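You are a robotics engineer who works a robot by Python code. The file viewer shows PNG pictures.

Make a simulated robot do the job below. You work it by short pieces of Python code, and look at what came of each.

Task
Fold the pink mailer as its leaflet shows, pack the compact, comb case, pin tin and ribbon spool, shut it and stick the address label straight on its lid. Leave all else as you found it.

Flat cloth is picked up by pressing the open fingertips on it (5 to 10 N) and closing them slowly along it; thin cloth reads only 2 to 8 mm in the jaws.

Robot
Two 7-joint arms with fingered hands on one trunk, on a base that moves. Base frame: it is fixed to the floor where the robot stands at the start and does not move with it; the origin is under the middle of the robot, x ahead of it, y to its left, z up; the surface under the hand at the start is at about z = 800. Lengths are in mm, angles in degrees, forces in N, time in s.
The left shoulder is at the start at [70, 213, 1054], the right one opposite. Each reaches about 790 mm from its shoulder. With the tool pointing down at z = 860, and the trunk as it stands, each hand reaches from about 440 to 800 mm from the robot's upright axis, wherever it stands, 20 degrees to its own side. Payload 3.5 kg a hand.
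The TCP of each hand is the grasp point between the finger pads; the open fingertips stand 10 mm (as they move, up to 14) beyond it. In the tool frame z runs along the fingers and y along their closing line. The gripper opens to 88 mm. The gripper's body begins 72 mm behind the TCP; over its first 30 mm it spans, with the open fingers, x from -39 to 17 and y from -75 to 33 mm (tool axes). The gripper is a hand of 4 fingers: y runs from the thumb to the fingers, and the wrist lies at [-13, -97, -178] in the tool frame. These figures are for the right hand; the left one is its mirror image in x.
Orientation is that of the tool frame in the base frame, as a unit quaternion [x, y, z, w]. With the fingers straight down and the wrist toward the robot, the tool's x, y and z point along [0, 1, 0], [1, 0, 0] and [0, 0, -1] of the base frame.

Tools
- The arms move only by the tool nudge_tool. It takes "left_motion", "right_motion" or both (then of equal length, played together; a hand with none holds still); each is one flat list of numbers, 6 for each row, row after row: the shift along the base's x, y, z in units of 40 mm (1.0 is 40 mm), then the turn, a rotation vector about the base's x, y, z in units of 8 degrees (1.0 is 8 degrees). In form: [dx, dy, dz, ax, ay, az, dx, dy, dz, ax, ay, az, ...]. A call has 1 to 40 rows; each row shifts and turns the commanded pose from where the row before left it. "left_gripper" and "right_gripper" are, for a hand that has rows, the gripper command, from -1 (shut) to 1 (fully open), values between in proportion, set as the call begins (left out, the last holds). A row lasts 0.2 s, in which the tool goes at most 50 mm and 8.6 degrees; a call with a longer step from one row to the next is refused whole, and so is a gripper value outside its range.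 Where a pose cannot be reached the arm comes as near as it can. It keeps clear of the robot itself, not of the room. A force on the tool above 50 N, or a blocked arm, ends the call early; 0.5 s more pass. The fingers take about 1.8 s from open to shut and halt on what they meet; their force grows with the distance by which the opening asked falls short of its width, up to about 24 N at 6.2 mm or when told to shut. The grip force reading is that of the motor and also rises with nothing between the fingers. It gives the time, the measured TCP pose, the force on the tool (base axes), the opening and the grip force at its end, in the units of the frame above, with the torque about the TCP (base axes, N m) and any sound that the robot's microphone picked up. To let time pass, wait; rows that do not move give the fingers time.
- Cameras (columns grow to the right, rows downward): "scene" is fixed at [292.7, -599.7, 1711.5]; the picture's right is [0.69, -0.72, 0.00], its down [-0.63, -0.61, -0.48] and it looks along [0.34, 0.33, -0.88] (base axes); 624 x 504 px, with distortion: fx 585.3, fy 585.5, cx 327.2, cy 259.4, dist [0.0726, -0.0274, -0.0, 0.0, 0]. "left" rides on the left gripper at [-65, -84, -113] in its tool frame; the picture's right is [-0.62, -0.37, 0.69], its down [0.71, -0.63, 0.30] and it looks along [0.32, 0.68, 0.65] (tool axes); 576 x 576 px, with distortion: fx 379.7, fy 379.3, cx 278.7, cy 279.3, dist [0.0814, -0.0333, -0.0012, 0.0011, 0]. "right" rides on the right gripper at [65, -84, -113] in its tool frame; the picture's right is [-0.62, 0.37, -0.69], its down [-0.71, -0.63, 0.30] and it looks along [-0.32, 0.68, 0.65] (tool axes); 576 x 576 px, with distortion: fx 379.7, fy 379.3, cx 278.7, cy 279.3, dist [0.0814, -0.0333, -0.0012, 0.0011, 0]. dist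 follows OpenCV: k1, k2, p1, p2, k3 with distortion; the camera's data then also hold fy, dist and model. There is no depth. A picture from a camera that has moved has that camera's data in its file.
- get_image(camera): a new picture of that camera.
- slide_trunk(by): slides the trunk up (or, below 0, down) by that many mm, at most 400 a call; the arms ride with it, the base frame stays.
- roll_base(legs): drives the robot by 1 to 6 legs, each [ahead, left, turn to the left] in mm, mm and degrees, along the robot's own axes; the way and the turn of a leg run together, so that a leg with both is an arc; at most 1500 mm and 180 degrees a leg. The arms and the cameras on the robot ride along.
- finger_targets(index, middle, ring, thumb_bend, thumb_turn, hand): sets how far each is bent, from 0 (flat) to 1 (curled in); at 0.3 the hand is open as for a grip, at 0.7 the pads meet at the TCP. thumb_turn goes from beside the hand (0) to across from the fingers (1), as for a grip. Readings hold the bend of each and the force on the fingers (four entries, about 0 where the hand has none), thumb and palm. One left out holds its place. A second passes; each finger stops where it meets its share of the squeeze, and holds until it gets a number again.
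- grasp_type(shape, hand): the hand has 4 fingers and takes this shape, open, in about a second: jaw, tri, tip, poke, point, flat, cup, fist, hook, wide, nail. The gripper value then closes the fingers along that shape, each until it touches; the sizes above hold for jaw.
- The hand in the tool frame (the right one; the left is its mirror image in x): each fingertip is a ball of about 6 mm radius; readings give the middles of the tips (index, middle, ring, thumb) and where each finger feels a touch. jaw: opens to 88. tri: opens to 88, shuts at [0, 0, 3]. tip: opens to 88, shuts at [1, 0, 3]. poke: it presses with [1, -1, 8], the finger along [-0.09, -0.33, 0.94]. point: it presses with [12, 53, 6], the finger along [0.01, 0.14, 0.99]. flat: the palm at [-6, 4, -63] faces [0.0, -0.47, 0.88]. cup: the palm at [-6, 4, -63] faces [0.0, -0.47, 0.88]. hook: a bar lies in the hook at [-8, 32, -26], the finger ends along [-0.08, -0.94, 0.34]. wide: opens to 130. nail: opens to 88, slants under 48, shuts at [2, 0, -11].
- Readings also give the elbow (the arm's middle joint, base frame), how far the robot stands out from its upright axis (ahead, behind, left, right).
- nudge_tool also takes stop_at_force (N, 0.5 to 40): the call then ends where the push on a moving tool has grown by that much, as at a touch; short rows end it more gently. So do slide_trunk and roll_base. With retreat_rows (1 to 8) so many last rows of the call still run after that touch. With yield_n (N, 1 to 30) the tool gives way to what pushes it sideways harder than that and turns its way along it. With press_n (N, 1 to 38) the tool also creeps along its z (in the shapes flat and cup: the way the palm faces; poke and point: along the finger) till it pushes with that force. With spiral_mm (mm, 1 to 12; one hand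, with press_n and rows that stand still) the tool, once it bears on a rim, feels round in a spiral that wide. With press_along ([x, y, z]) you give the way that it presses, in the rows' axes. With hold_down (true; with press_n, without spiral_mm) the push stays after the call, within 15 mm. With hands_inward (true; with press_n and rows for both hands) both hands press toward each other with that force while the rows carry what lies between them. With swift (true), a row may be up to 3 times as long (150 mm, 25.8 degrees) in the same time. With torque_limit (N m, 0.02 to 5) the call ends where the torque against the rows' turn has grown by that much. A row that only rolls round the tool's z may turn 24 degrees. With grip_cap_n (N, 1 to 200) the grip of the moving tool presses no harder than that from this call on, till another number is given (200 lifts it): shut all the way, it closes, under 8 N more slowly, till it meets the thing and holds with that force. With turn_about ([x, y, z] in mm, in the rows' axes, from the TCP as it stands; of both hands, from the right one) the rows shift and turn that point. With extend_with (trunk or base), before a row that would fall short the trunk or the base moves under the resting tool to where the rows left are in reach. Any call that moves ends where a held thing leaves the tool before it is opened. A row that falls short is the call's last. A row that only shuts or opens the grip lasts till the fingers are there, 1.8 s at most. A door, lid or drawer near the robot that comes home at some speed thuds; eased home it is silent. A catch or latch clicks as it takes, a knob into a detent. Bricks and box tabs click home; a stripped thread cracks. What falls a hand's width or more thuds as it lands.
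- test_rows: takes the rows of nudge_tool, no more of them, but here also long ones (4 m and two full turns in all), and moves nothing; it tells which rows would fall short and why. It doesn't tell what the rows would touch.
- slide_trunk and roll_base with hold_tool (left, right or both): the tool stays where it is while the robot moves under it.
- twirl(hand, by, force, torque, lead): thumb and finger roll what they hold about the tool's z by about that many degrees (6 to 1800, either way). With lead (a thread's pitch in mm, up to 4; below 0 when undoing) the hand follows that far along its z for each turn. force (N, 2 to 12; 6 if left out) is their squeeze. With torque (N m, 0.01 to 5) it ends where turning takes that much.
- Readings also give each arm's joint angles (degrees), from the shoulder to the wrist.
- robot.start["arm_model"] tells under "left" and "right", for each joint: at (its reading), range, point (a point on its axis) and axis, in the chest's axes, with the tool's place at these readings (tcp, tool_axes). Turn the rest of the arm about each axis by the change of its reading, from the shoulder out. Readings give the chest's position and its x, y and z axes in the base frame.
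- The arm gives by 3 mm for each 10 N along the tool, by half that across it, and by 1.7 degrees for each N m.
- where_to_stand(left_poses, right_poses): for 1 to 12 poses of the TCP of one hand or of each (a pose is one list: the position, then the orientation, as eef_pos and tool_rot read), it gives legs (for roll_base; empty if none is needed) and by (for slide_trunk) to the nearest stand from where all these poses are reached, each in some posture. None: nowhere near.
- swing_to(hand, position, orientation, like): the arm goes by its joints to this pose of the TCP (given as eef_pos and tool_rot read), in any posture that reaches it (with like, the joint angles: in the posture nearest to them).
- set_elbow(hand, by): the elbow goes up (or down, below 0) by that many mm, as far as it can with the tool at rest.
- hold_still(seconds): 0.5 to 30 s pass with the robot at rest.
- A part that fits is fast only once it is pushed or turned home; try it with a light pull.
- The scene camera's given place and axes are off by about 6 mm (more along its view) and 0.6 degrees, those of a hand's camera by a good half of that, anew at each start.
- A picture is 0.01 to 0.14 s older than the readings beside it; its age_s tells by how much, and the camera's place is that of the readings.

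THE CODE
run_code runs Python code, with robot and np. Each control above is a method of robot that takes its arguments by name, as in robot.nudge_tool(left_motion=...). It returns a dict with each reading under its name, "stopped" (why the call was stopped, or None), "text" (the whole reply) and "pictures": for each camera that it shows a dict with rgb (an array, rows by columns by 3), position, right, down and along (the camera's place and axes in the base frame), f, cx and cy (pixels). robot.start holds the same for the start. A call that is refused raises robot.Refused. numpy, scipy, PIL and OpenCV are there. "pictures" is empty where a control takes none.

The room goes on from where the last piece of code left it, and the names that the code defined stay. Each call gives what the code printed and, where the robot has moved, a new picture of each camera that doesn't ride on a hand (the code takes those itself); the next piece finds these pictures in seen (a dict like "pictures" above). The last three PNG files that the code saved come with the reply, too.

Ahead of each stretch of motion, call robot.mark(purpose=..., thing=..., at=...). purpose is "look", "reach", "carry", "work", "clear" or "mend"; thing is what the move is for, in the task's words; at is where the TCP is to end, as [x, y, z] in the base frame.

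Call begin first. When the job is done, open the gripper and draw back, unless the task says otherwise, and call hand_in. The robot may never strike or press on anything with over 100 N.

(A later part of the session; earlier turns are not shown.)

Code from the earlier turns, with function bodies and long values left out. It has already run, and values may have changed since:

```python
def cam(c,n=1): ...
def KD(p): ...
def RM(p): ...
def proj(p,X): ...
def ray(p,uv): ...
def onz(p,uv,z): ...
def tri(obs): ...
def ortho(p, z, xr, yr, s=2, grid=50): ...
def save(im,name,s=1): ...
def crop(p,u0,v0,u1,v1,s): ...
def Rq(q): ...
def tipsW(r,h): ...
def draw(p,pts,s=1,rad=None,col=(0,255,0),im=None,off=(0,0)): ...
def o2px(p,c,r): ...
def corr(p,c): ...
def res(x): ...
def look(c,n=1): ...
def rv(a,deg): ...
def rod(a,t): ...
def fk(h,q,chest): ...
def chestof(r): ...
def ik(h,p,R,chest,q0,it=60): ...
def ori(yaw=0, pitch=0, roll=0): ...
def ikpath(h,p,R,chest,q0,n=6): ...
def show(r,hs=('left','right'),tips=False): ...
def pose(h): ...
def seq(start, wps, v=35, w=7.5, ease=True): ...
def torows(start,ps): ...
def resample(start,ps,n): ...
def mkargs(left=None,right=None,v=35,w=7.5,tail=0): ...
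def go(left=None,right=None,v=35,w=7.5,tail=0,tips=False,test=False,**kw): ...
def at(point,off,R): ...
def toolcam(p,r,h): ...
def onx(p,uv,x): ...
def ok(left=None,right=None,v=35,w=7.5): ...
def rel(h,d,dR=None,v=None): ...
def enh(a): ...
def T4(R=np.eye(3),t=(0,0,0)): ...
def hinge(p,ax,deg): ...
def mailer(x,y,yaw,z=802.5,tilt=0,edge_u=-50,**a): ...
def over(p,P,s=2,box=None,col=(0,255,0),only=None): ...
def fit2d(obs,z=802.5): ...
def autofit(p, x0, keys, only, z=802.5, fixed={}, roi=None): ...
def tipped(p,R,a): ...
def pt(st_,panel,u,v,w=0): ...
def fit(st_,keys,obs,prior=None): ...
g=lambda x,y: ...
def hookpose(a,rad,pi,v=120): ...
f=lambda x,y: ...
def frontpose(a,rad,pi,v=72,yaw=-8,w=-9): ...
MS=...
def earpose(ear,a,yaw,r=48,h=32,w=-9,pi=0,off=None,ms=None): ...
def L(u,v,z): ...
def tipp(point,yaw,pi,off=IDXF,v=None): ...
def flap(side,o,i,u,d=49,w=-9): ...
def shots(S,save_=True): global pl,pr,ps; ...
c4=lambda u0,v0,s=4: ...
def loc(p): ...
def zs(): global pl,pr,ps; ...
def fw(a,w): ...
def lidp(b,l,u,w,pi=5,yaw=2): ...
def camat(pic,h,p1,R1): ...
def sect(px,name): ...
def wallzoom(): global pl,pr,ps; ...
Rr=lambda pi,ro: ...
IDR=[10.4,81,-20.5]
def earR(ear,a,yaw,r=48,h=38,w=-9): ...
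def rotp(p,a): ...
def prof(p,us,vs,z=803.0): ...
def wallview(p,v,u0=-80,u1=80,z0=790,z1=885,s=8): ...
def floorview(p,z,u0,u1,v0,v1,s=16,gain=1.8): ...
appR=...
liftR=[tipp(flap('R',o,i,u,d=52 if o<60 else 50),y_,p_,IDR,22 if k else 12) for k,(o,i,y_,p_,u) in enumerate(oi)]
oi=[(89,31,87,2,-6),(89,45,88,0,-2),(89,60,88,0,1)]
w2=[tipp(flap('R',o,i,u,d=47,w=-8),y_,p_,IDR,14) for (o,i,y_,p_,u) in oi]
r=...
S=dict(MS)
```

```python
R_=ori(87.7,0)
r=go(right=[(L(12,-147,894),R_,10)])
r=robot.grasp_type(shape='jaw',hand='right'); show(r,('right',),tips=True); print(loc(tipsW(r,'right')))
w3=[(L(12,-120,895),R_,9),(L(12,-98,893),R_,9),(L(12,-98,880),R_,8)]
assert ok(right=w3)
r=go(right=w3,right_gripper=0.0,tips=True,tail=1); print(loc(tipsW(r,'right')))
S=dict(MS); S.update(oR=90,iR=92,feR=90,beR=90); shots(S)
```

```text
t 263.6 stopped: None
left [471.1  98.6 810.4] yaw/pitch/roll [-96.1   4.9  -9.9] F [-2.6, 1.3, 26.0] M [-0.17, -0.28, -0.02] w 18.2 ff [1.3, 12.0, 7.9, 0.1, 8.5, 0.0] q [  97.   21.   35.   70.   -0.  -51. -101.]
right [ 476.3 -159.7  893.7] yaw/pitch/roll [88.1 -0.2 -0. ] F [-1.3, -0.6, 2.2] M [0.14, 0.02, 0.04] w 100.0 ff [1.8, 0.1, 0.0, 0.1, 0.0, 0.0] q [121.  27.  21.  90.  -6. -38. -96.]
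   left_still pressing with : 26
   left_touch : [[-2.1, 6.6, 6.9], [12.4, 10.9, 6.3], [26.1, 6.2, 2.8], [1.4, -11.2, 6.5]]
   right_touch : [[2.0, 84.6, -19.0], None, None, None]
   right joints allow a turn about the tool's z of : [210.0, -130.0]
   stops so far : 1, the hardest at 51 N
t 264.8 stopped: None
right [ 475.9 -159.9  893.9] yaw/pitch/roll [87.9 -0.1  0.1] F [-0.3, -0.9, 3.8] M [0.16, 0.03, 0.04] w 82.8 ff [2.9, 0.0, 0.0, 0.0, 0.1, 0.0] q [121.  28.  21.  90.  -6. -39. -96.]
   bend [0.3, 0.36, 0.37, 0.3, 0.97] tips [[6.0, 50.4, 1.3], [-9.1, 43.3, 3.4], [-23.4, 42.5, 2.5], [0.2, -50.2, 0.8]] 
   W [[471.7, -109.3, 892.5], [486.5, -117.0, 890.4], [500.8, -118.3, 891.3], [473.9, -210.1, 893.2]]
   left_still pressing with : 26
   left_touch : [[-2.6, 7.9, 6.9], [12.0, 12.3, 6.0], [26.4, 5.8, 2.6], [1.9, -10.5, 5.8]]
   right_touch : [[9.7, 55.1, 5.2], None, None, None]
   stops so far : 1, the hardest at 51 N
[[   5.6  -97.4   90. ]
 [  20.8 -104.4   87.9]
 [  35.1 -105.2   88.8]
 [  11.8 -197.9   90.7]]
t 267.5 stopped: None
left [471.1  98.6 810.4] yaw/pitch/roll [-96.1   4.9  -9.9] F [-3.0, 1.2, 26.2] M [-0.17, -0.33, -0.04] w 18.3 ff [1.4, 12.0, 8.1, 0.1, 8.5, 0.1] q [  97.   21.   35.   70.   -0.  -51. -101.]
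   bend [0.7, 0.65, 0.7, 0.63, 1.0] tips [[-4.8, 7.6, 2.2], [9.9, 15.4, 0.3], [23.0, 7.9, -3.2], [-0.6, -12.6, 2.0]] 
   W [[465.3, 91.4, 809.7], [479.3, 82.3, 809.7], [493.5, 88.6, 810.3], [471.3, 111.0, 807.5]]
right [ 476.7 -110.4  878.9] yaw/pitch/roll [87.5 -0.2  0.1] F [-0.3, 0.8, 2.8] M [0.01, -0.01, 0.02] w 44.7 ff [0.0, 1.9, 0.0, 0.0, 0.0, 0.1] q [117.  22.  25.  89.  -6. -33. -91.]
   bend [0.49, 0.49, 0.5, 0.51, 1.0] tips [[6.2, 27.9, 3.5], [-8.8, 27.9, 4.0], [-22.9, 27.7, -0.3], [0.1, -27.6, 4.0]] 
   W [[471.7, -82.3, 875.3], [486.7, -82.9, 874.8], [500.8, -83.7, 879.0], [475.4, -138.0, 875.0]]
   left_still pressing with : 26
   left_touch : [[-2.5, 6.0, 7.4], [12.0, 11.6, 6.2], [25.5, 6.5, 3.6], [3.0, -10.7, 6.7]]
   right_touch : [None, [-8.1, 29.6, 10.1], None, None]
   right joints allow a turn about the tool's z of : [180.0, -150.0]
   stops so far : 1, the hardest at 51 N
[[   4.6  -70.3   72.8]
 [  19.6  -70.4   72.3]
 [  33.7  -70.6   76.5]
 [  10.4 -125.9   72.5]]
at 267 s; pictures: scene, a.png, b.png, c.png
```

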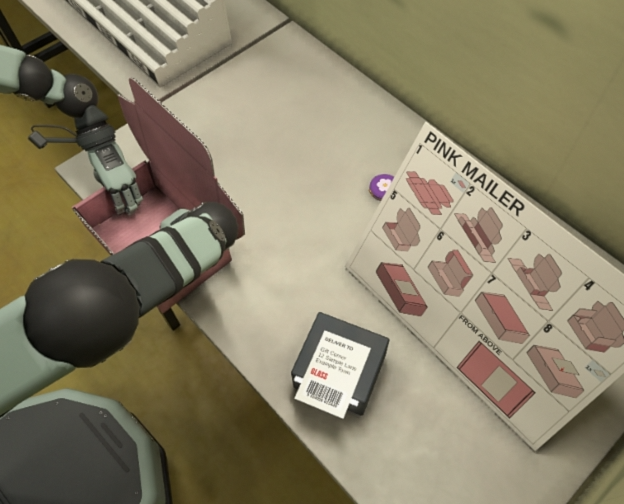

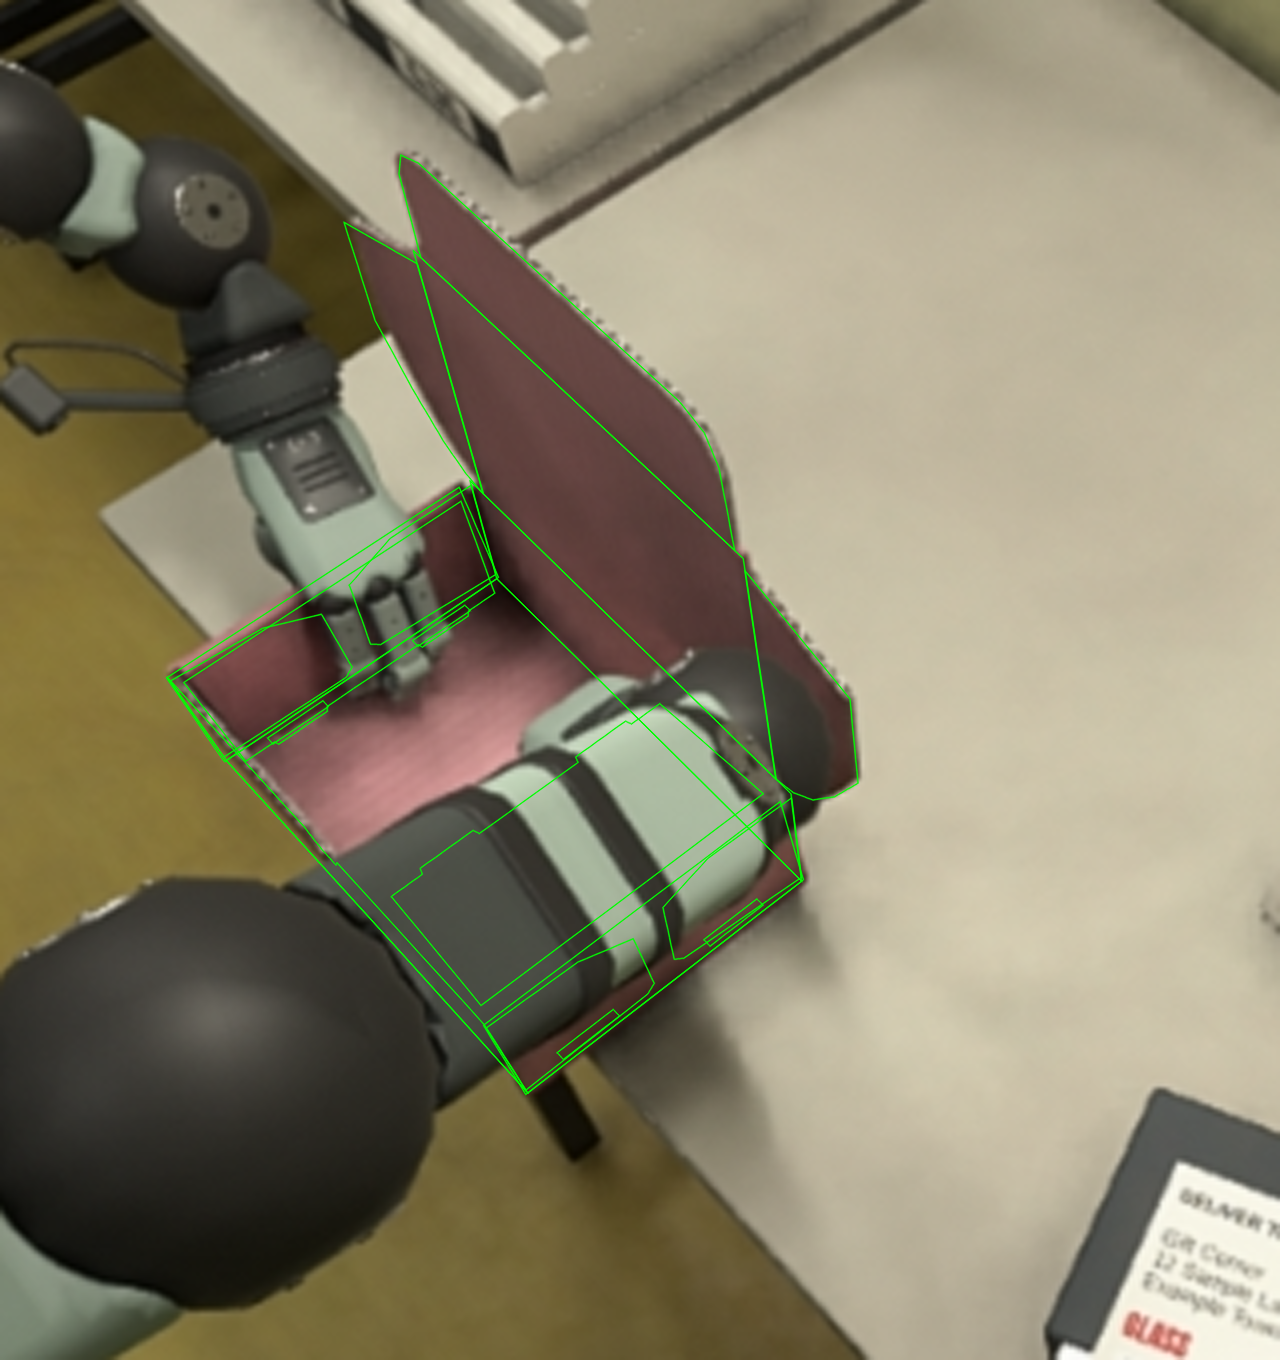

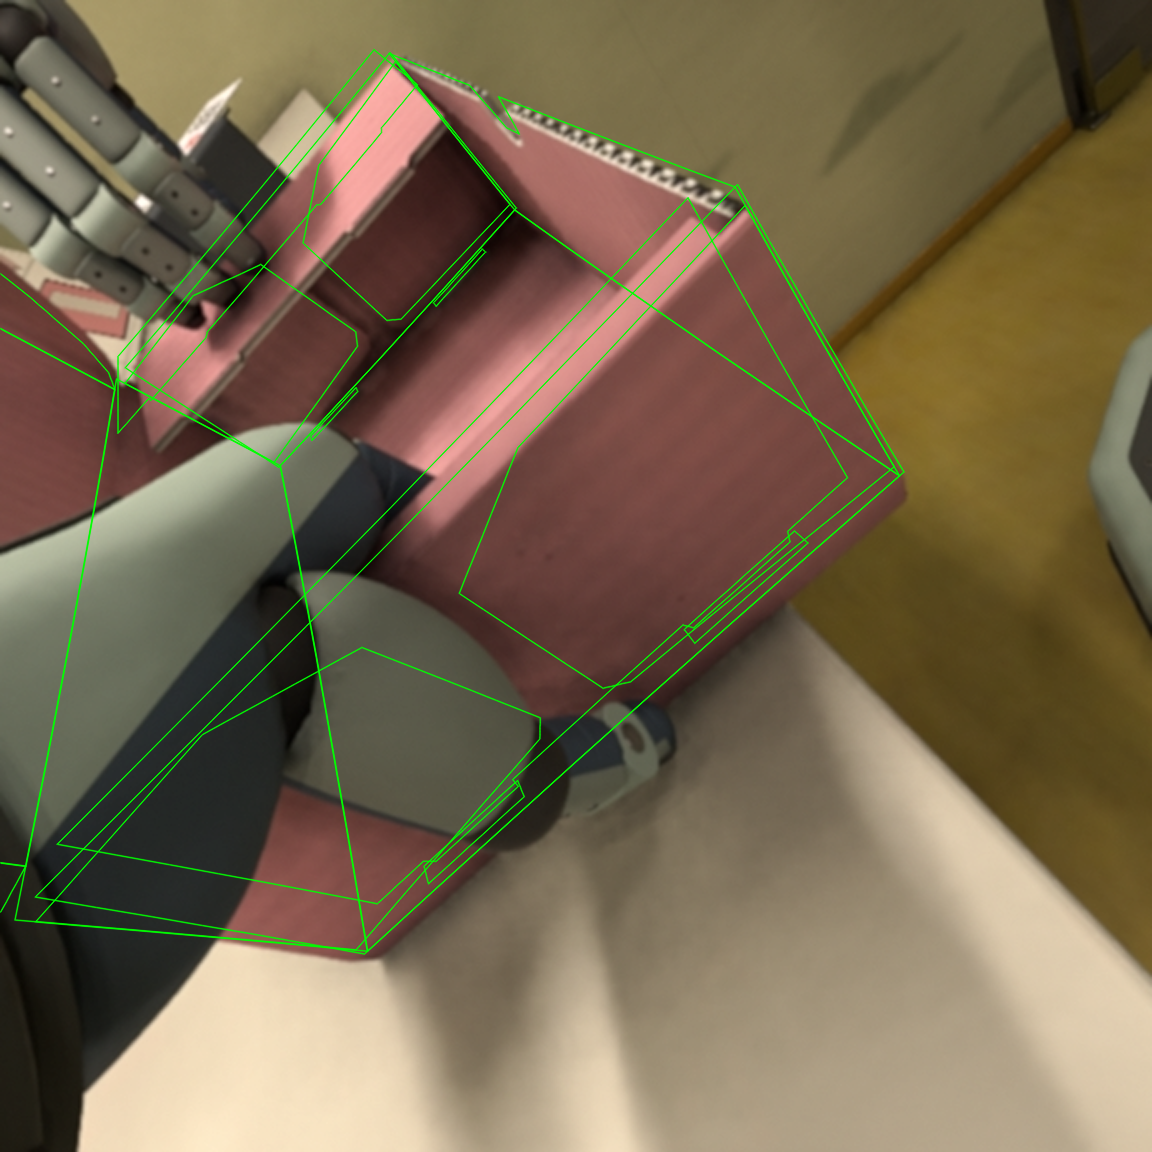

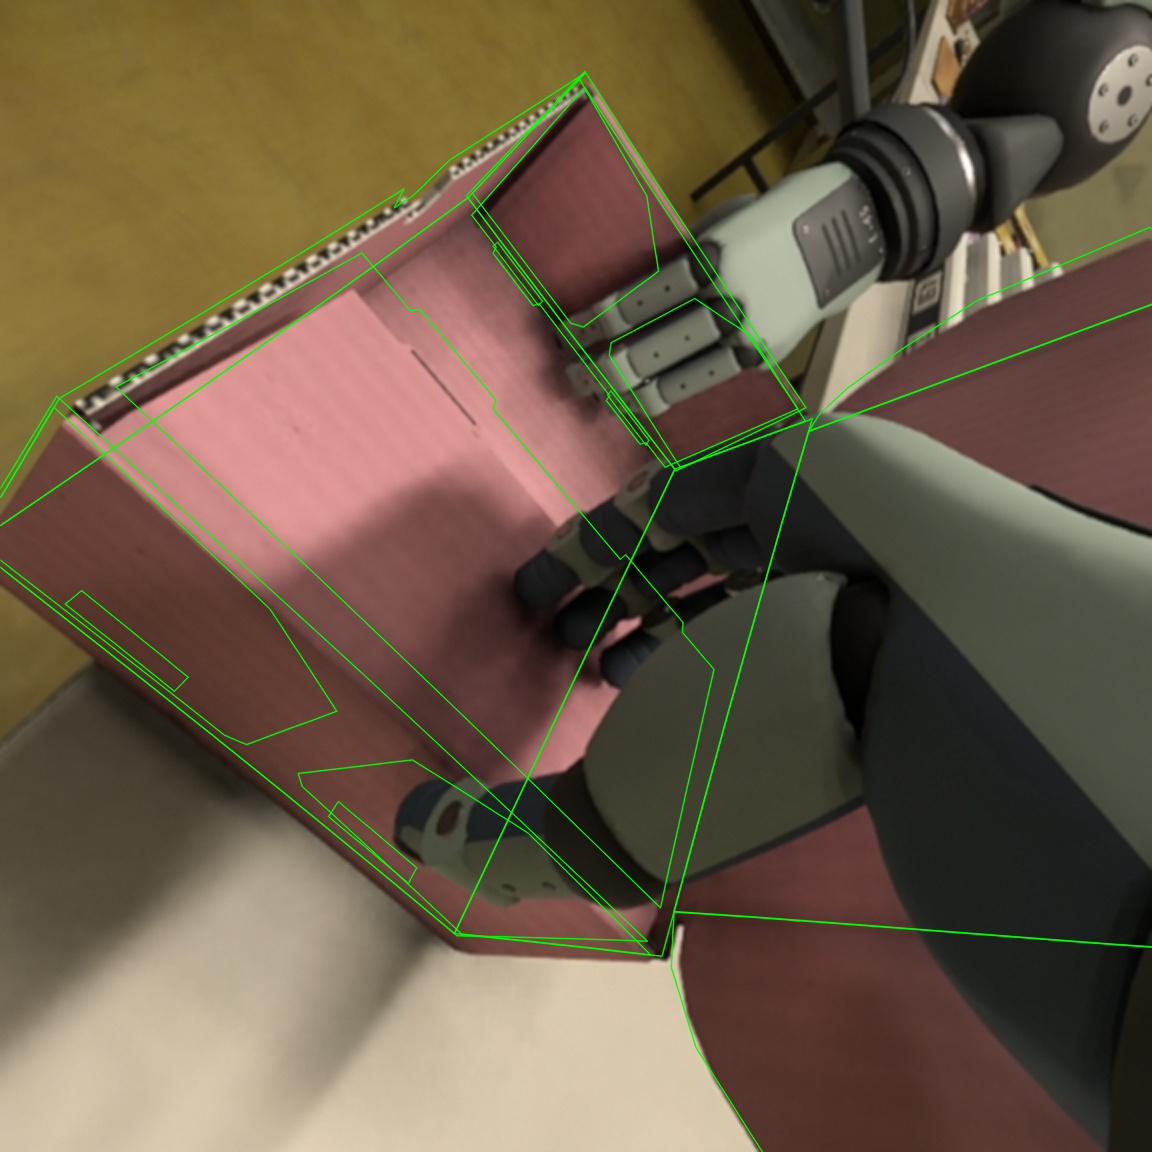

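```python
w4=[(L(12,-99,860),R_,6),(L(12,-101,842),R_,6)]
assert ok(right=w4)
r=go(right=w4,stop_at_force=7,tips=True); print(loc(tipsW(r,'right')))
S=dict(MS); S.update(oR=90,iR=142,feR=90,beR=90); shots(S)
```

```text
t 269.5 stopped: None
left [471.1  98.6 810.4] yaw/pitch/roll [-96.1   4.9  -9.9] F [-2.7, 1.4, 26.8] M [-0.21, -0.32, -0.03] w 18.3 ff [1.4, 11.9, 8.2, 0.1, 8.3, 0.0] q [  97.   21.   35.   70.   -0.  -51. -101.]
   bend [0.7, 0.65, 0.7, 0.63, 1.0] tips [[-4.8, 7.6, 2.2], [9.9, 15.4, 0.3], [23.0, 7.9, -3.2], [-0.6, -12.6, 2.0]] 
   W [[465.3, 91.4, 809.7], [479.3, 82.3, 809.7], [493.5, 88.6, 810.3], [471.3, 111.0, 807.5]]
right [ 479.1 -112.4  844. ] yaw/pitch/roll [87.8 -0.   0. ] F [-0.1, 0.6, 2.9] M [0.1, -0.01, 0.01] w 44.5 ff [1.2, 1.2, 0.0, 0.0, 0.0, 0.1] q [111.  21.  24.  86.  -8. -32. -93.]
   bend [0.49, 0.49, 0.5, 0.51, 1.0] tips [[4.7, 28.8, 3.6], [-9.3, 29.1, 4.4], [-22.9, 27.7, -0.3], [0.1, -27.6, 4.0]] 
   W [[475.5, -83.4, 840.4], [489.5, -83.7, 839.6], [503.0, -85.6, 844.3], [478.0, -140.0, 840.0]]
   left_still pressing with : 26
   left_touch : [[-2.0, 6.9, 6.2], [12.4, 12.1, 5.8], [26.9, 5.6, 3.4], [2.0, -11.4, 6.3]]
   right_touch : [[5.1, 24.6, 7.0], [-9.6, 28.2, 9.6], None, None]
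   right joints allow a turn about the tool's z of : [190.0, -150.0]
   stops so far : 1, the hardest at 51 N
[[   8.4  -71.4   37.9]
 [  22.4  -71.    37.1]
 [  36.   -72.4   41.8]
 [  13.1 -127.8   37.5]]
at 270 s; pictures: scene, a.png, b.png, c.png
```

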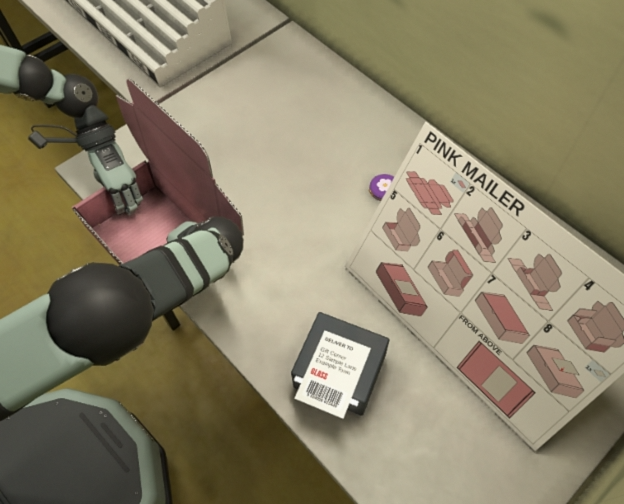

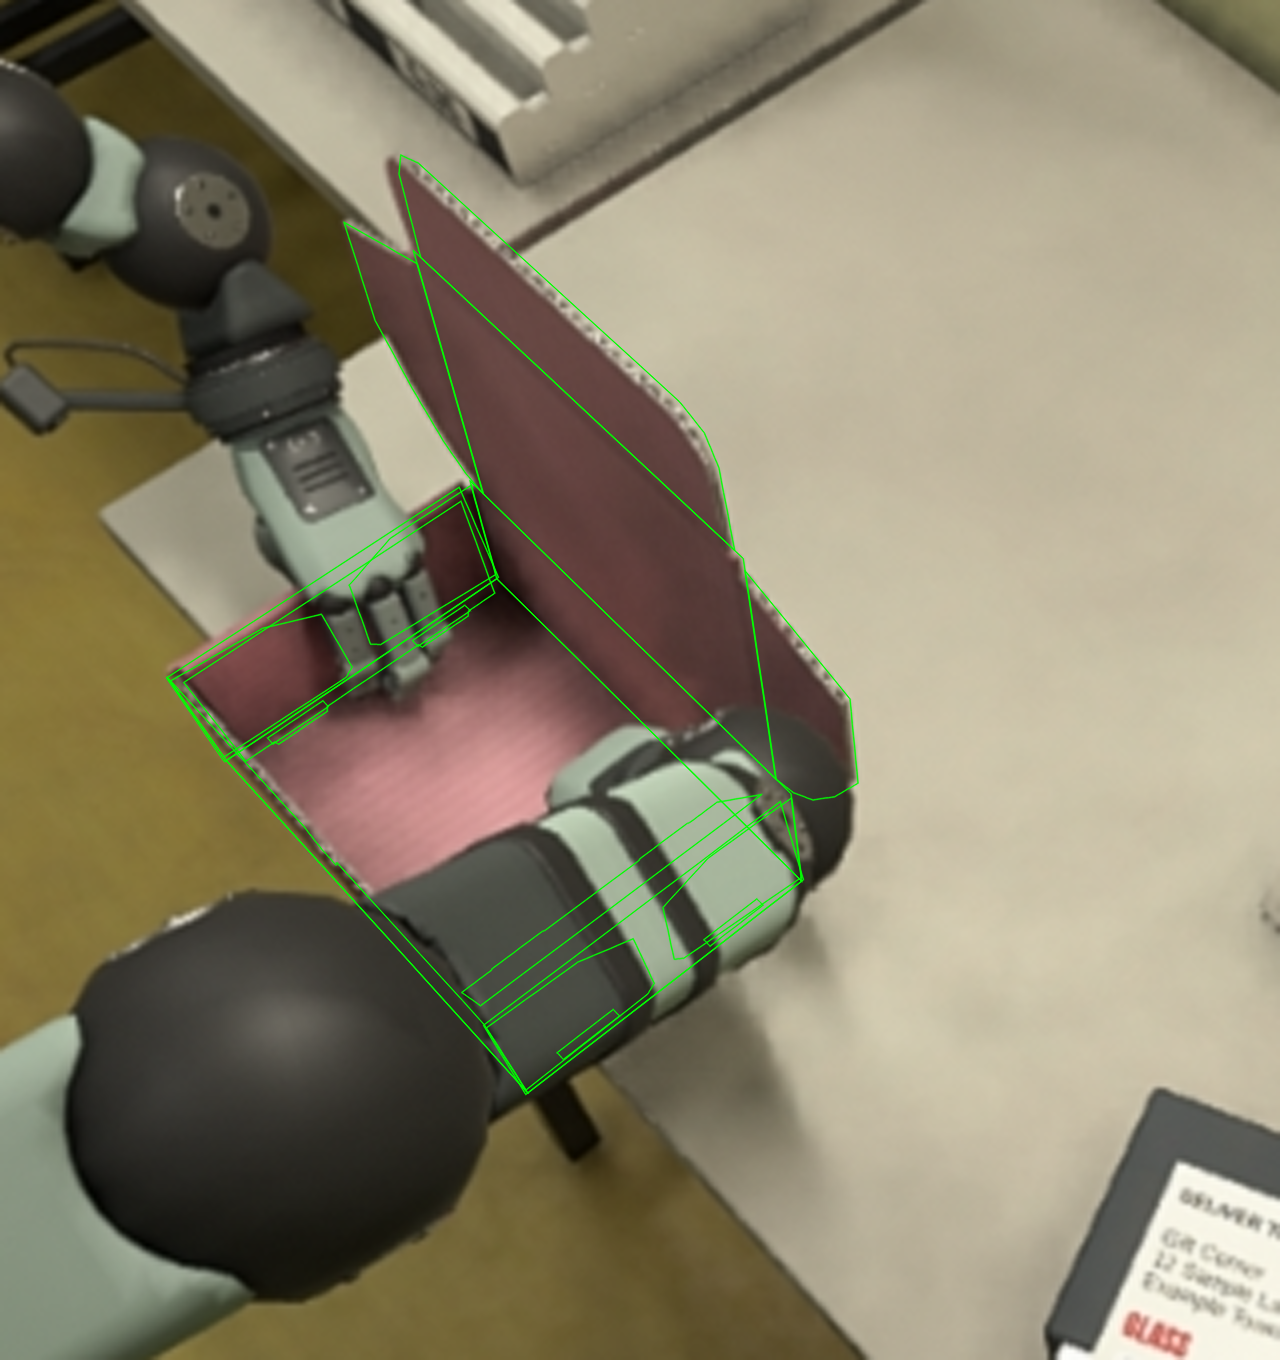

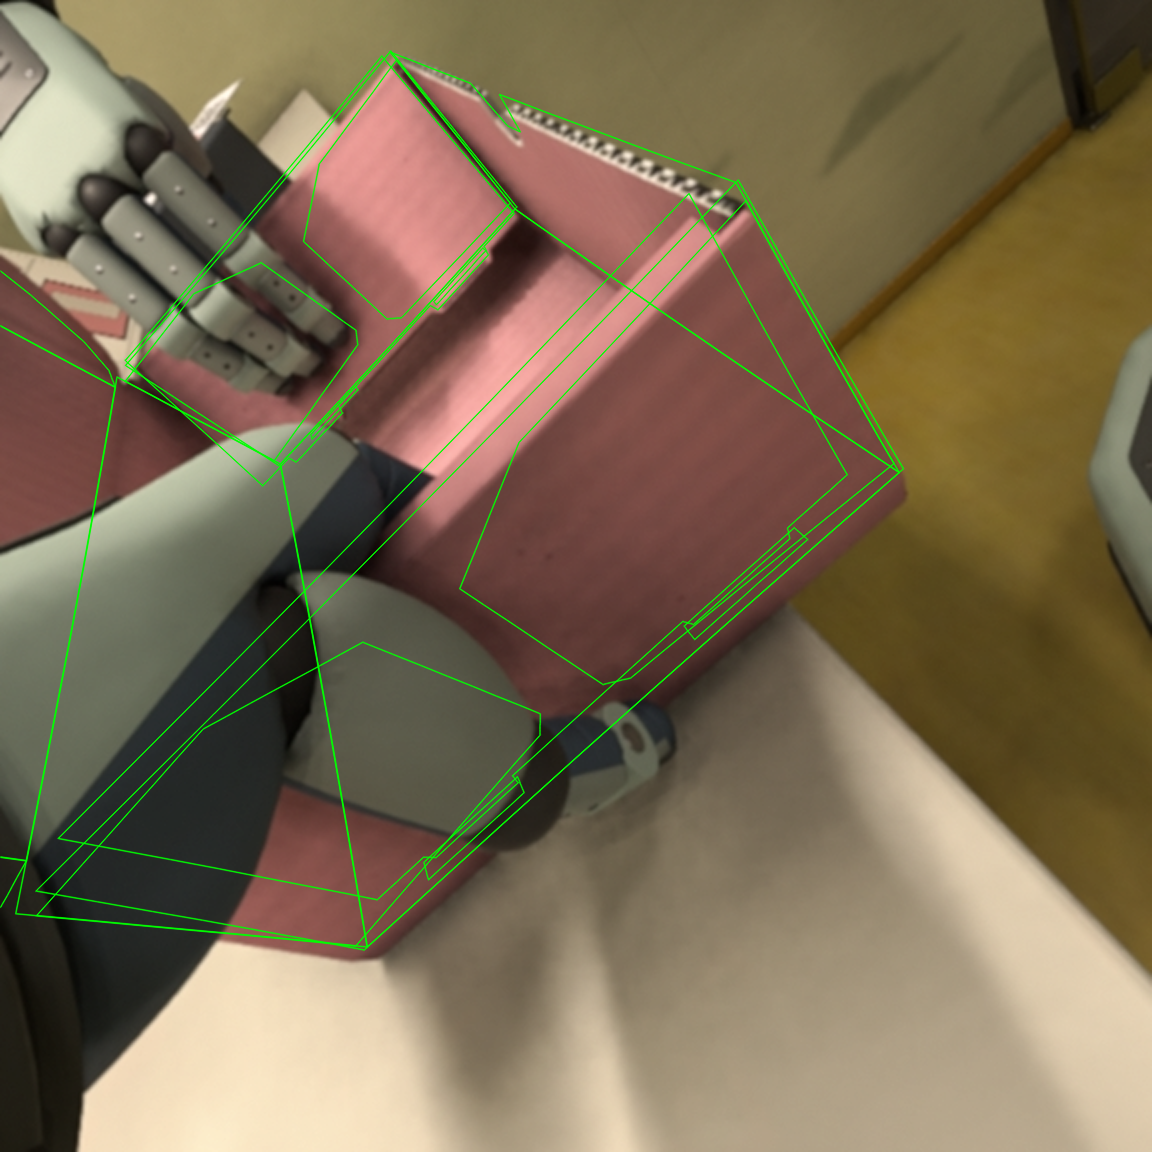

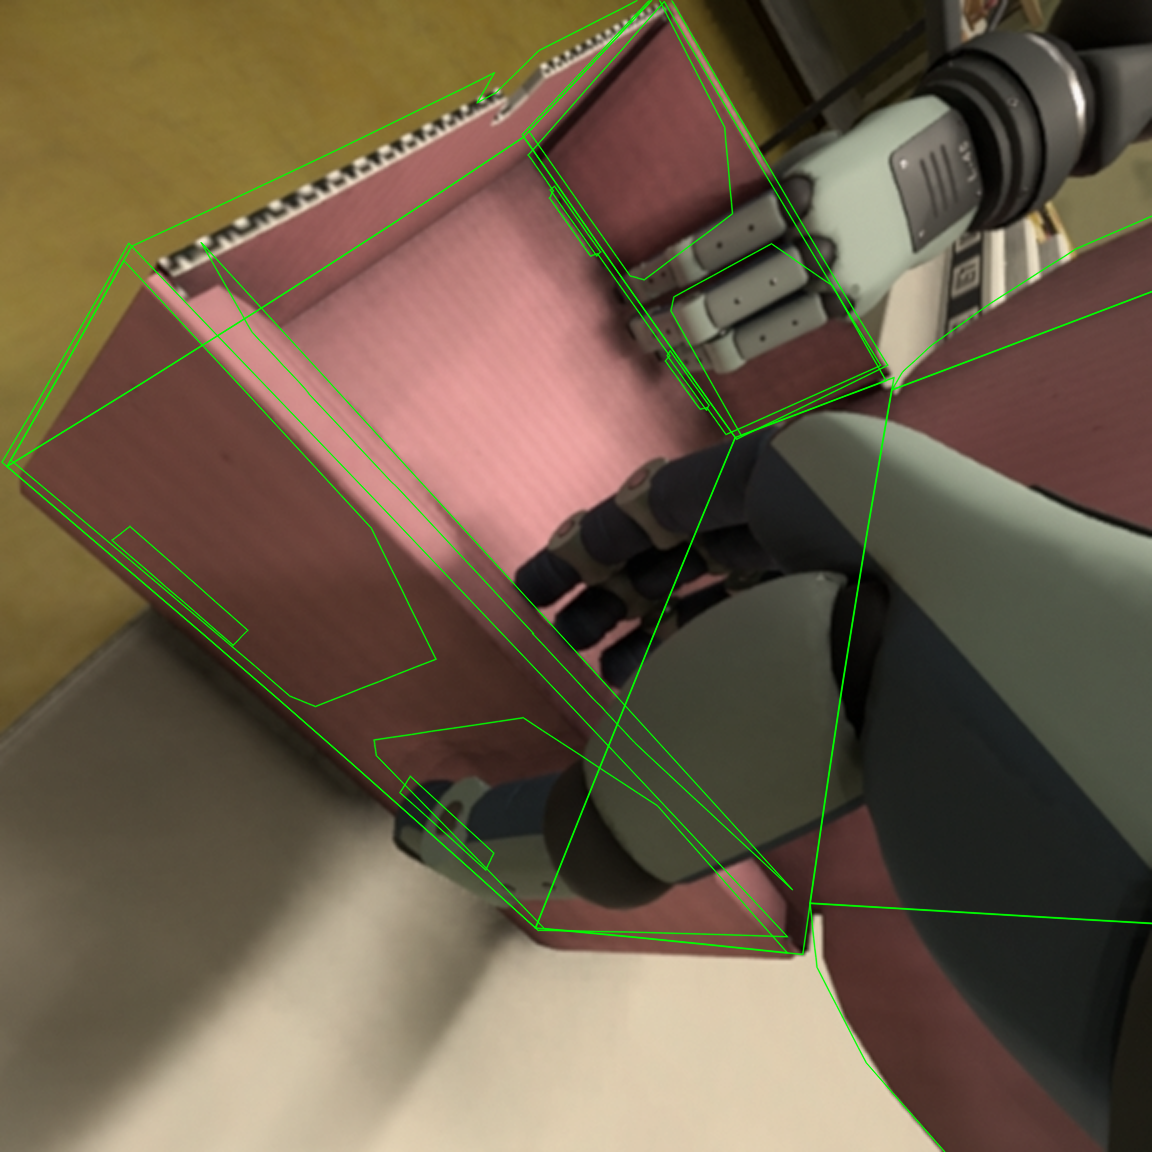

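```python
w5=[(L(12,-108,834),R_,3.5),(L(12,-113.5,823),R_,2.5)]
assert ok(right=w5)
r=go(right=w5,right_gripper=-1,grip_cap_n=6,stop_at_force=12,tail=2,tips=True); print(loc(tipsW(r,'right')))
pl=look('left',10); pr=look('right',3)
save(wallview(pl,-108),'a.png',1); save(crop(pl,0,0,576,576,2),'b.png',1); save(crop(pr,0,0,576,576,2),'c.png',1)
```

```text
t 271.9 stopped: None
left [471.1  98.7 810.4] yaw/pitch/roll [-96.1   5.   -9.9] F [-3.4, 1.7, 26.0] M [-0.19, -0.33, -0.02] w 18.3 ff [1.5, 12.0, 8.6, 0.1, 8.0, 0.0] q [  97.   21.   35.   70.   -0.  -51. -101.]
   bend [0.7, 0.64, 0.7, 0.63, 1.0] tips [[-4.8, 7.6, 2.2], [9.9, 15.4, 0.3], [23.0, 7.9, -3.2], [-0.6, -12.6, 2.0]] 
   W [[465.3, 91.5, 809.7], [479.4, 82.4, 809.7], [493.5, 88.7, 810.3], [471.3, 111.1, 807.5]]
right [ 476.5 -123.7  823. ] yaw/pitch/roll [88.1 -0.   0. ] F [0.2, 2.3, 3.4] M [0.09, -0.04, -0.01] w 28.7 ff [2.8, 2.2, 1.8, 0.0, 3.6, 0.1] q [109.  22.  23.  85.  -9. -32. -95.]
   bend [0.51, 0.51, 0.52, 0.66, 1.0] tips [[5.6, 27.3, 2.7], [-10.1, 26.5, 2.8], [-22.9, 26.0, -0.2], [0.0, -9.0, 1.4]] 
   W [[471.8, -96.2, 820.3], [487.5, -97.6, 820.2], [500.3, -98.5, 823.2], [476.2, -132.7, 821.6]]
   left_mean force : [-2.88, 0.94, 26.45]
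   left_still pressing with : 26
   left_touch : [[-1.7, 8.4, 7.3], [11.3, 12.7, 6.0], [26.2, 5.8, 4.5], [1.6, -10.2, 5.8]]
   right_mean force : [0.37, 2.74, 3.05]
   right_touch : [[5.2, 24.6, 3.8], [-10.3, 22.8, 4.1], [-23.0, 22.0, 2.6], [0.6, -3.9, 2.1]]
   right joints allow a turn about the tool's z of : [190.0, -150.0]
   stops so far : 1, the hardest at 51 N
[[   5.2  -84.3   17.8]
 [  20.9  -85.    17.7]
 [  33.7  -85.4   20.7]
 [  11.  -120.5   19.1]]
at 272 s; pictures: scene, a.png, b.png, c.png
```

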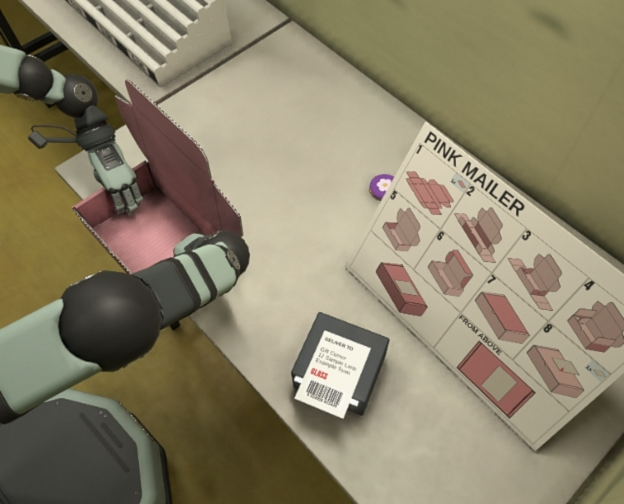

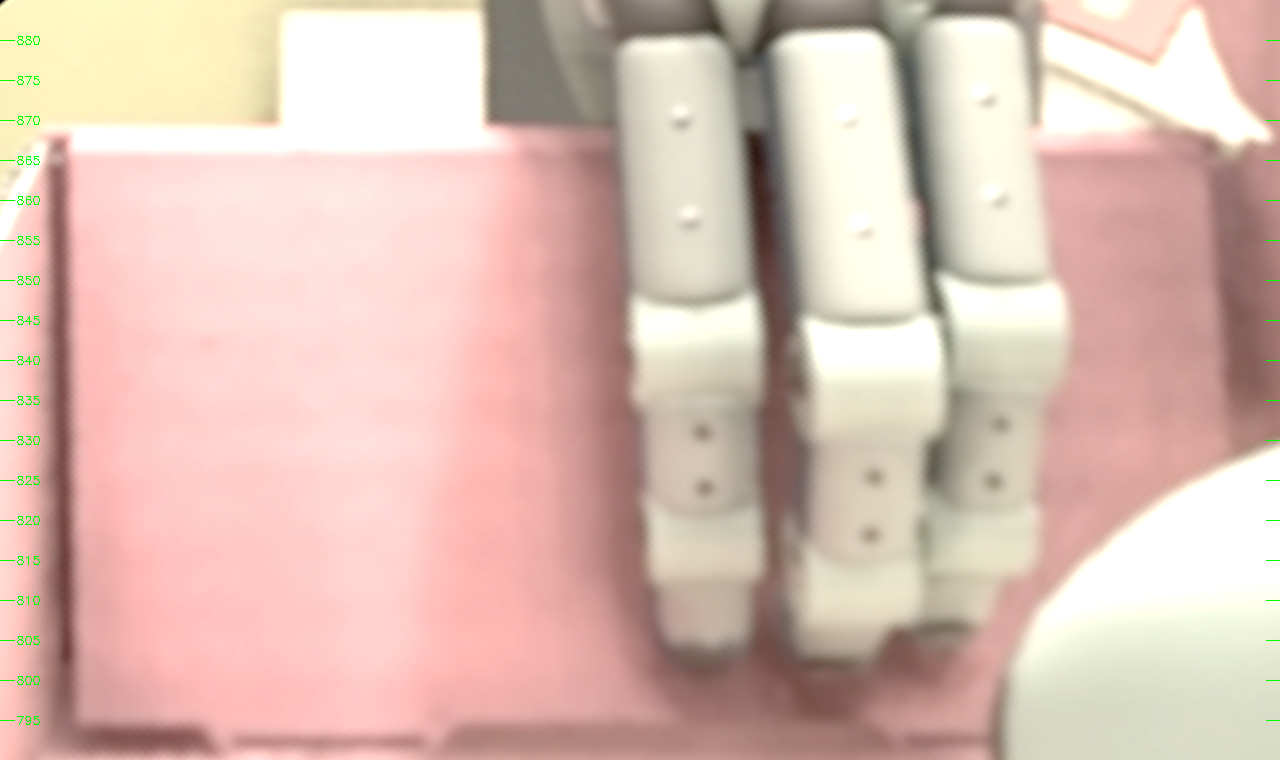

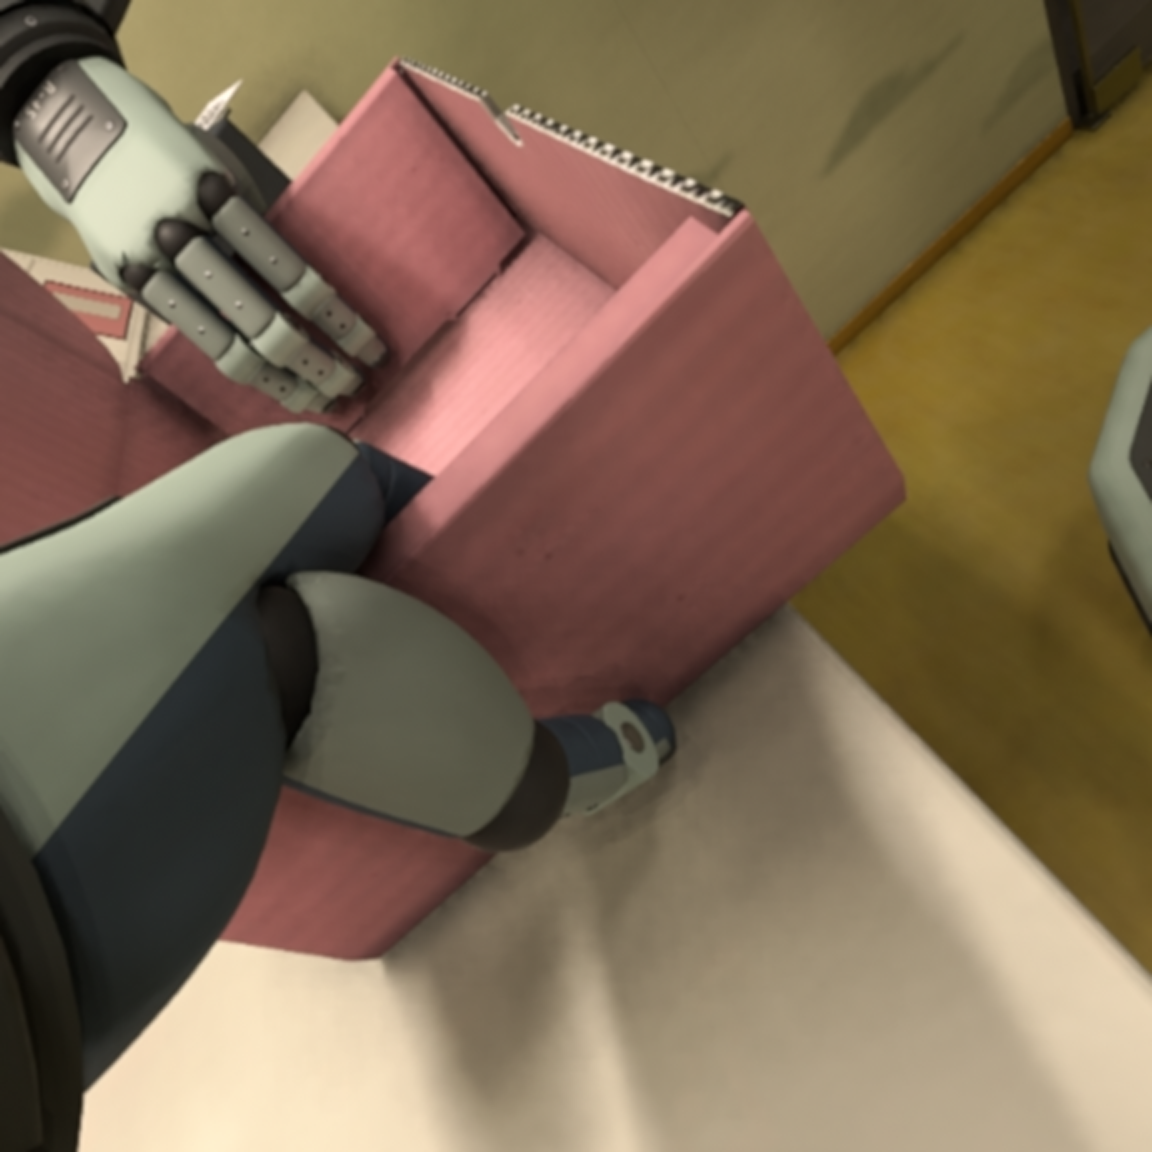

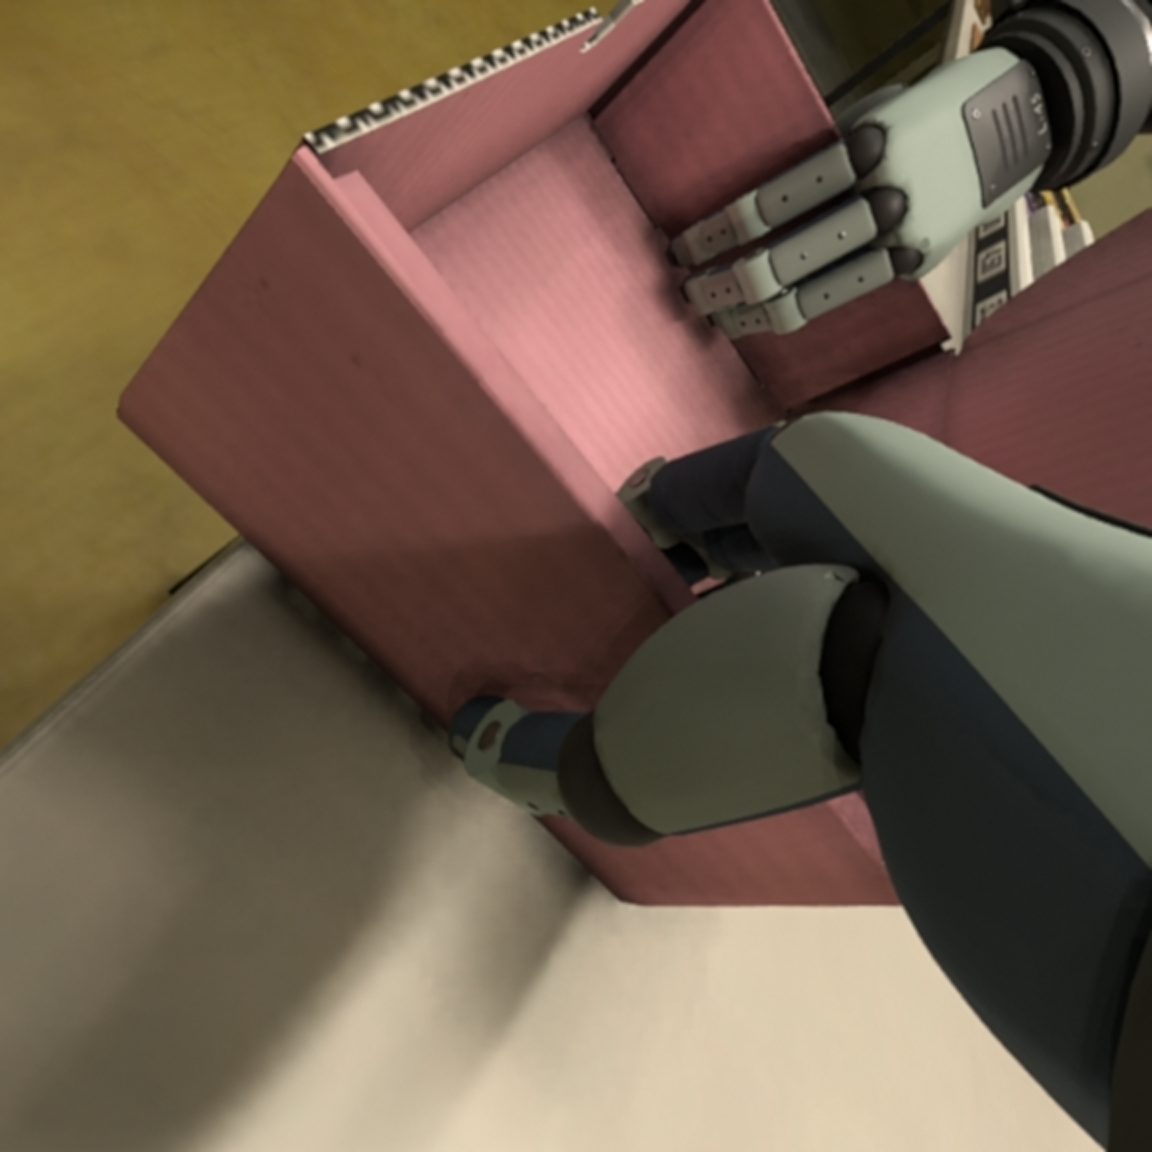

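```python
r=robot.nudge_tool(right_motion=[0.0]*6*6,right_gripper=-1,grip_cap_n=13); show(r,('right',),tips=True); print(loc(tipsW(r,'right')))
pl=look('left',10); pr=look('right',3)
save(wallview(pl,-108),'a.png',1); save(crop(pr,0,0,576,576,2),'c.png',1)
```

```text
t 273.2 stopped: None
right [ 476.2 -124.8  822.2] yaw/pitch/roll [88.1 -0.   0. ] F [-0.3, 1.2, 2.0] M [0.13, -0.04, 0.05] w 27.7 ff [5.7, 3.3, 2.0, 0.0, 9.0, 0.0] q [108.  22.  23.  85.  -9. -32. -95.]
   bend [0.52, 0.52, 0.53, 0.66, 1.0] tips [[5.3, 25.9, 3.2], [-8.7, 26.0, 3.2], [-23.4, 24.1, 0.2], [-0.4, -7.8, 1.0]] 
   W [[471.8, -98.7, 819.0], [485.8, -99.1, 819.0], [500.4, -101.5, 822.0], [476.3, -132.6, 821.2]]
   left_mean force : [-3.11, 1.43, 26.64]
   left_still pressing with : 26
   left_touch : [[-1.5, 8.5, 7.2], [12.1, 12.4, 5.1], [25.8, 6.0, 3.0], [2.9, -9.1, 5.5]]
   right_mean force : [0.71, 2.02, 2.77]
   right_touch : [[5.1, 23.0, 4.4], [-8.0, 23.7, 4.3], [-22.1, 20.9, 1.7], [0.4, -4.2, 1.1]]
   right joints allow a turn about the tool's z of : [190.0, -150.0]
   stops so far : 1, the hardest at 51 N
[[   5.3  -86.8   16.5]
 [  19.3  -86.6   16.5]
 [  34.   -88.4   19.5]
 [  11.2 -120.5   18.7]]
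at 273 s; pictures: scene, a.png, c.png
```

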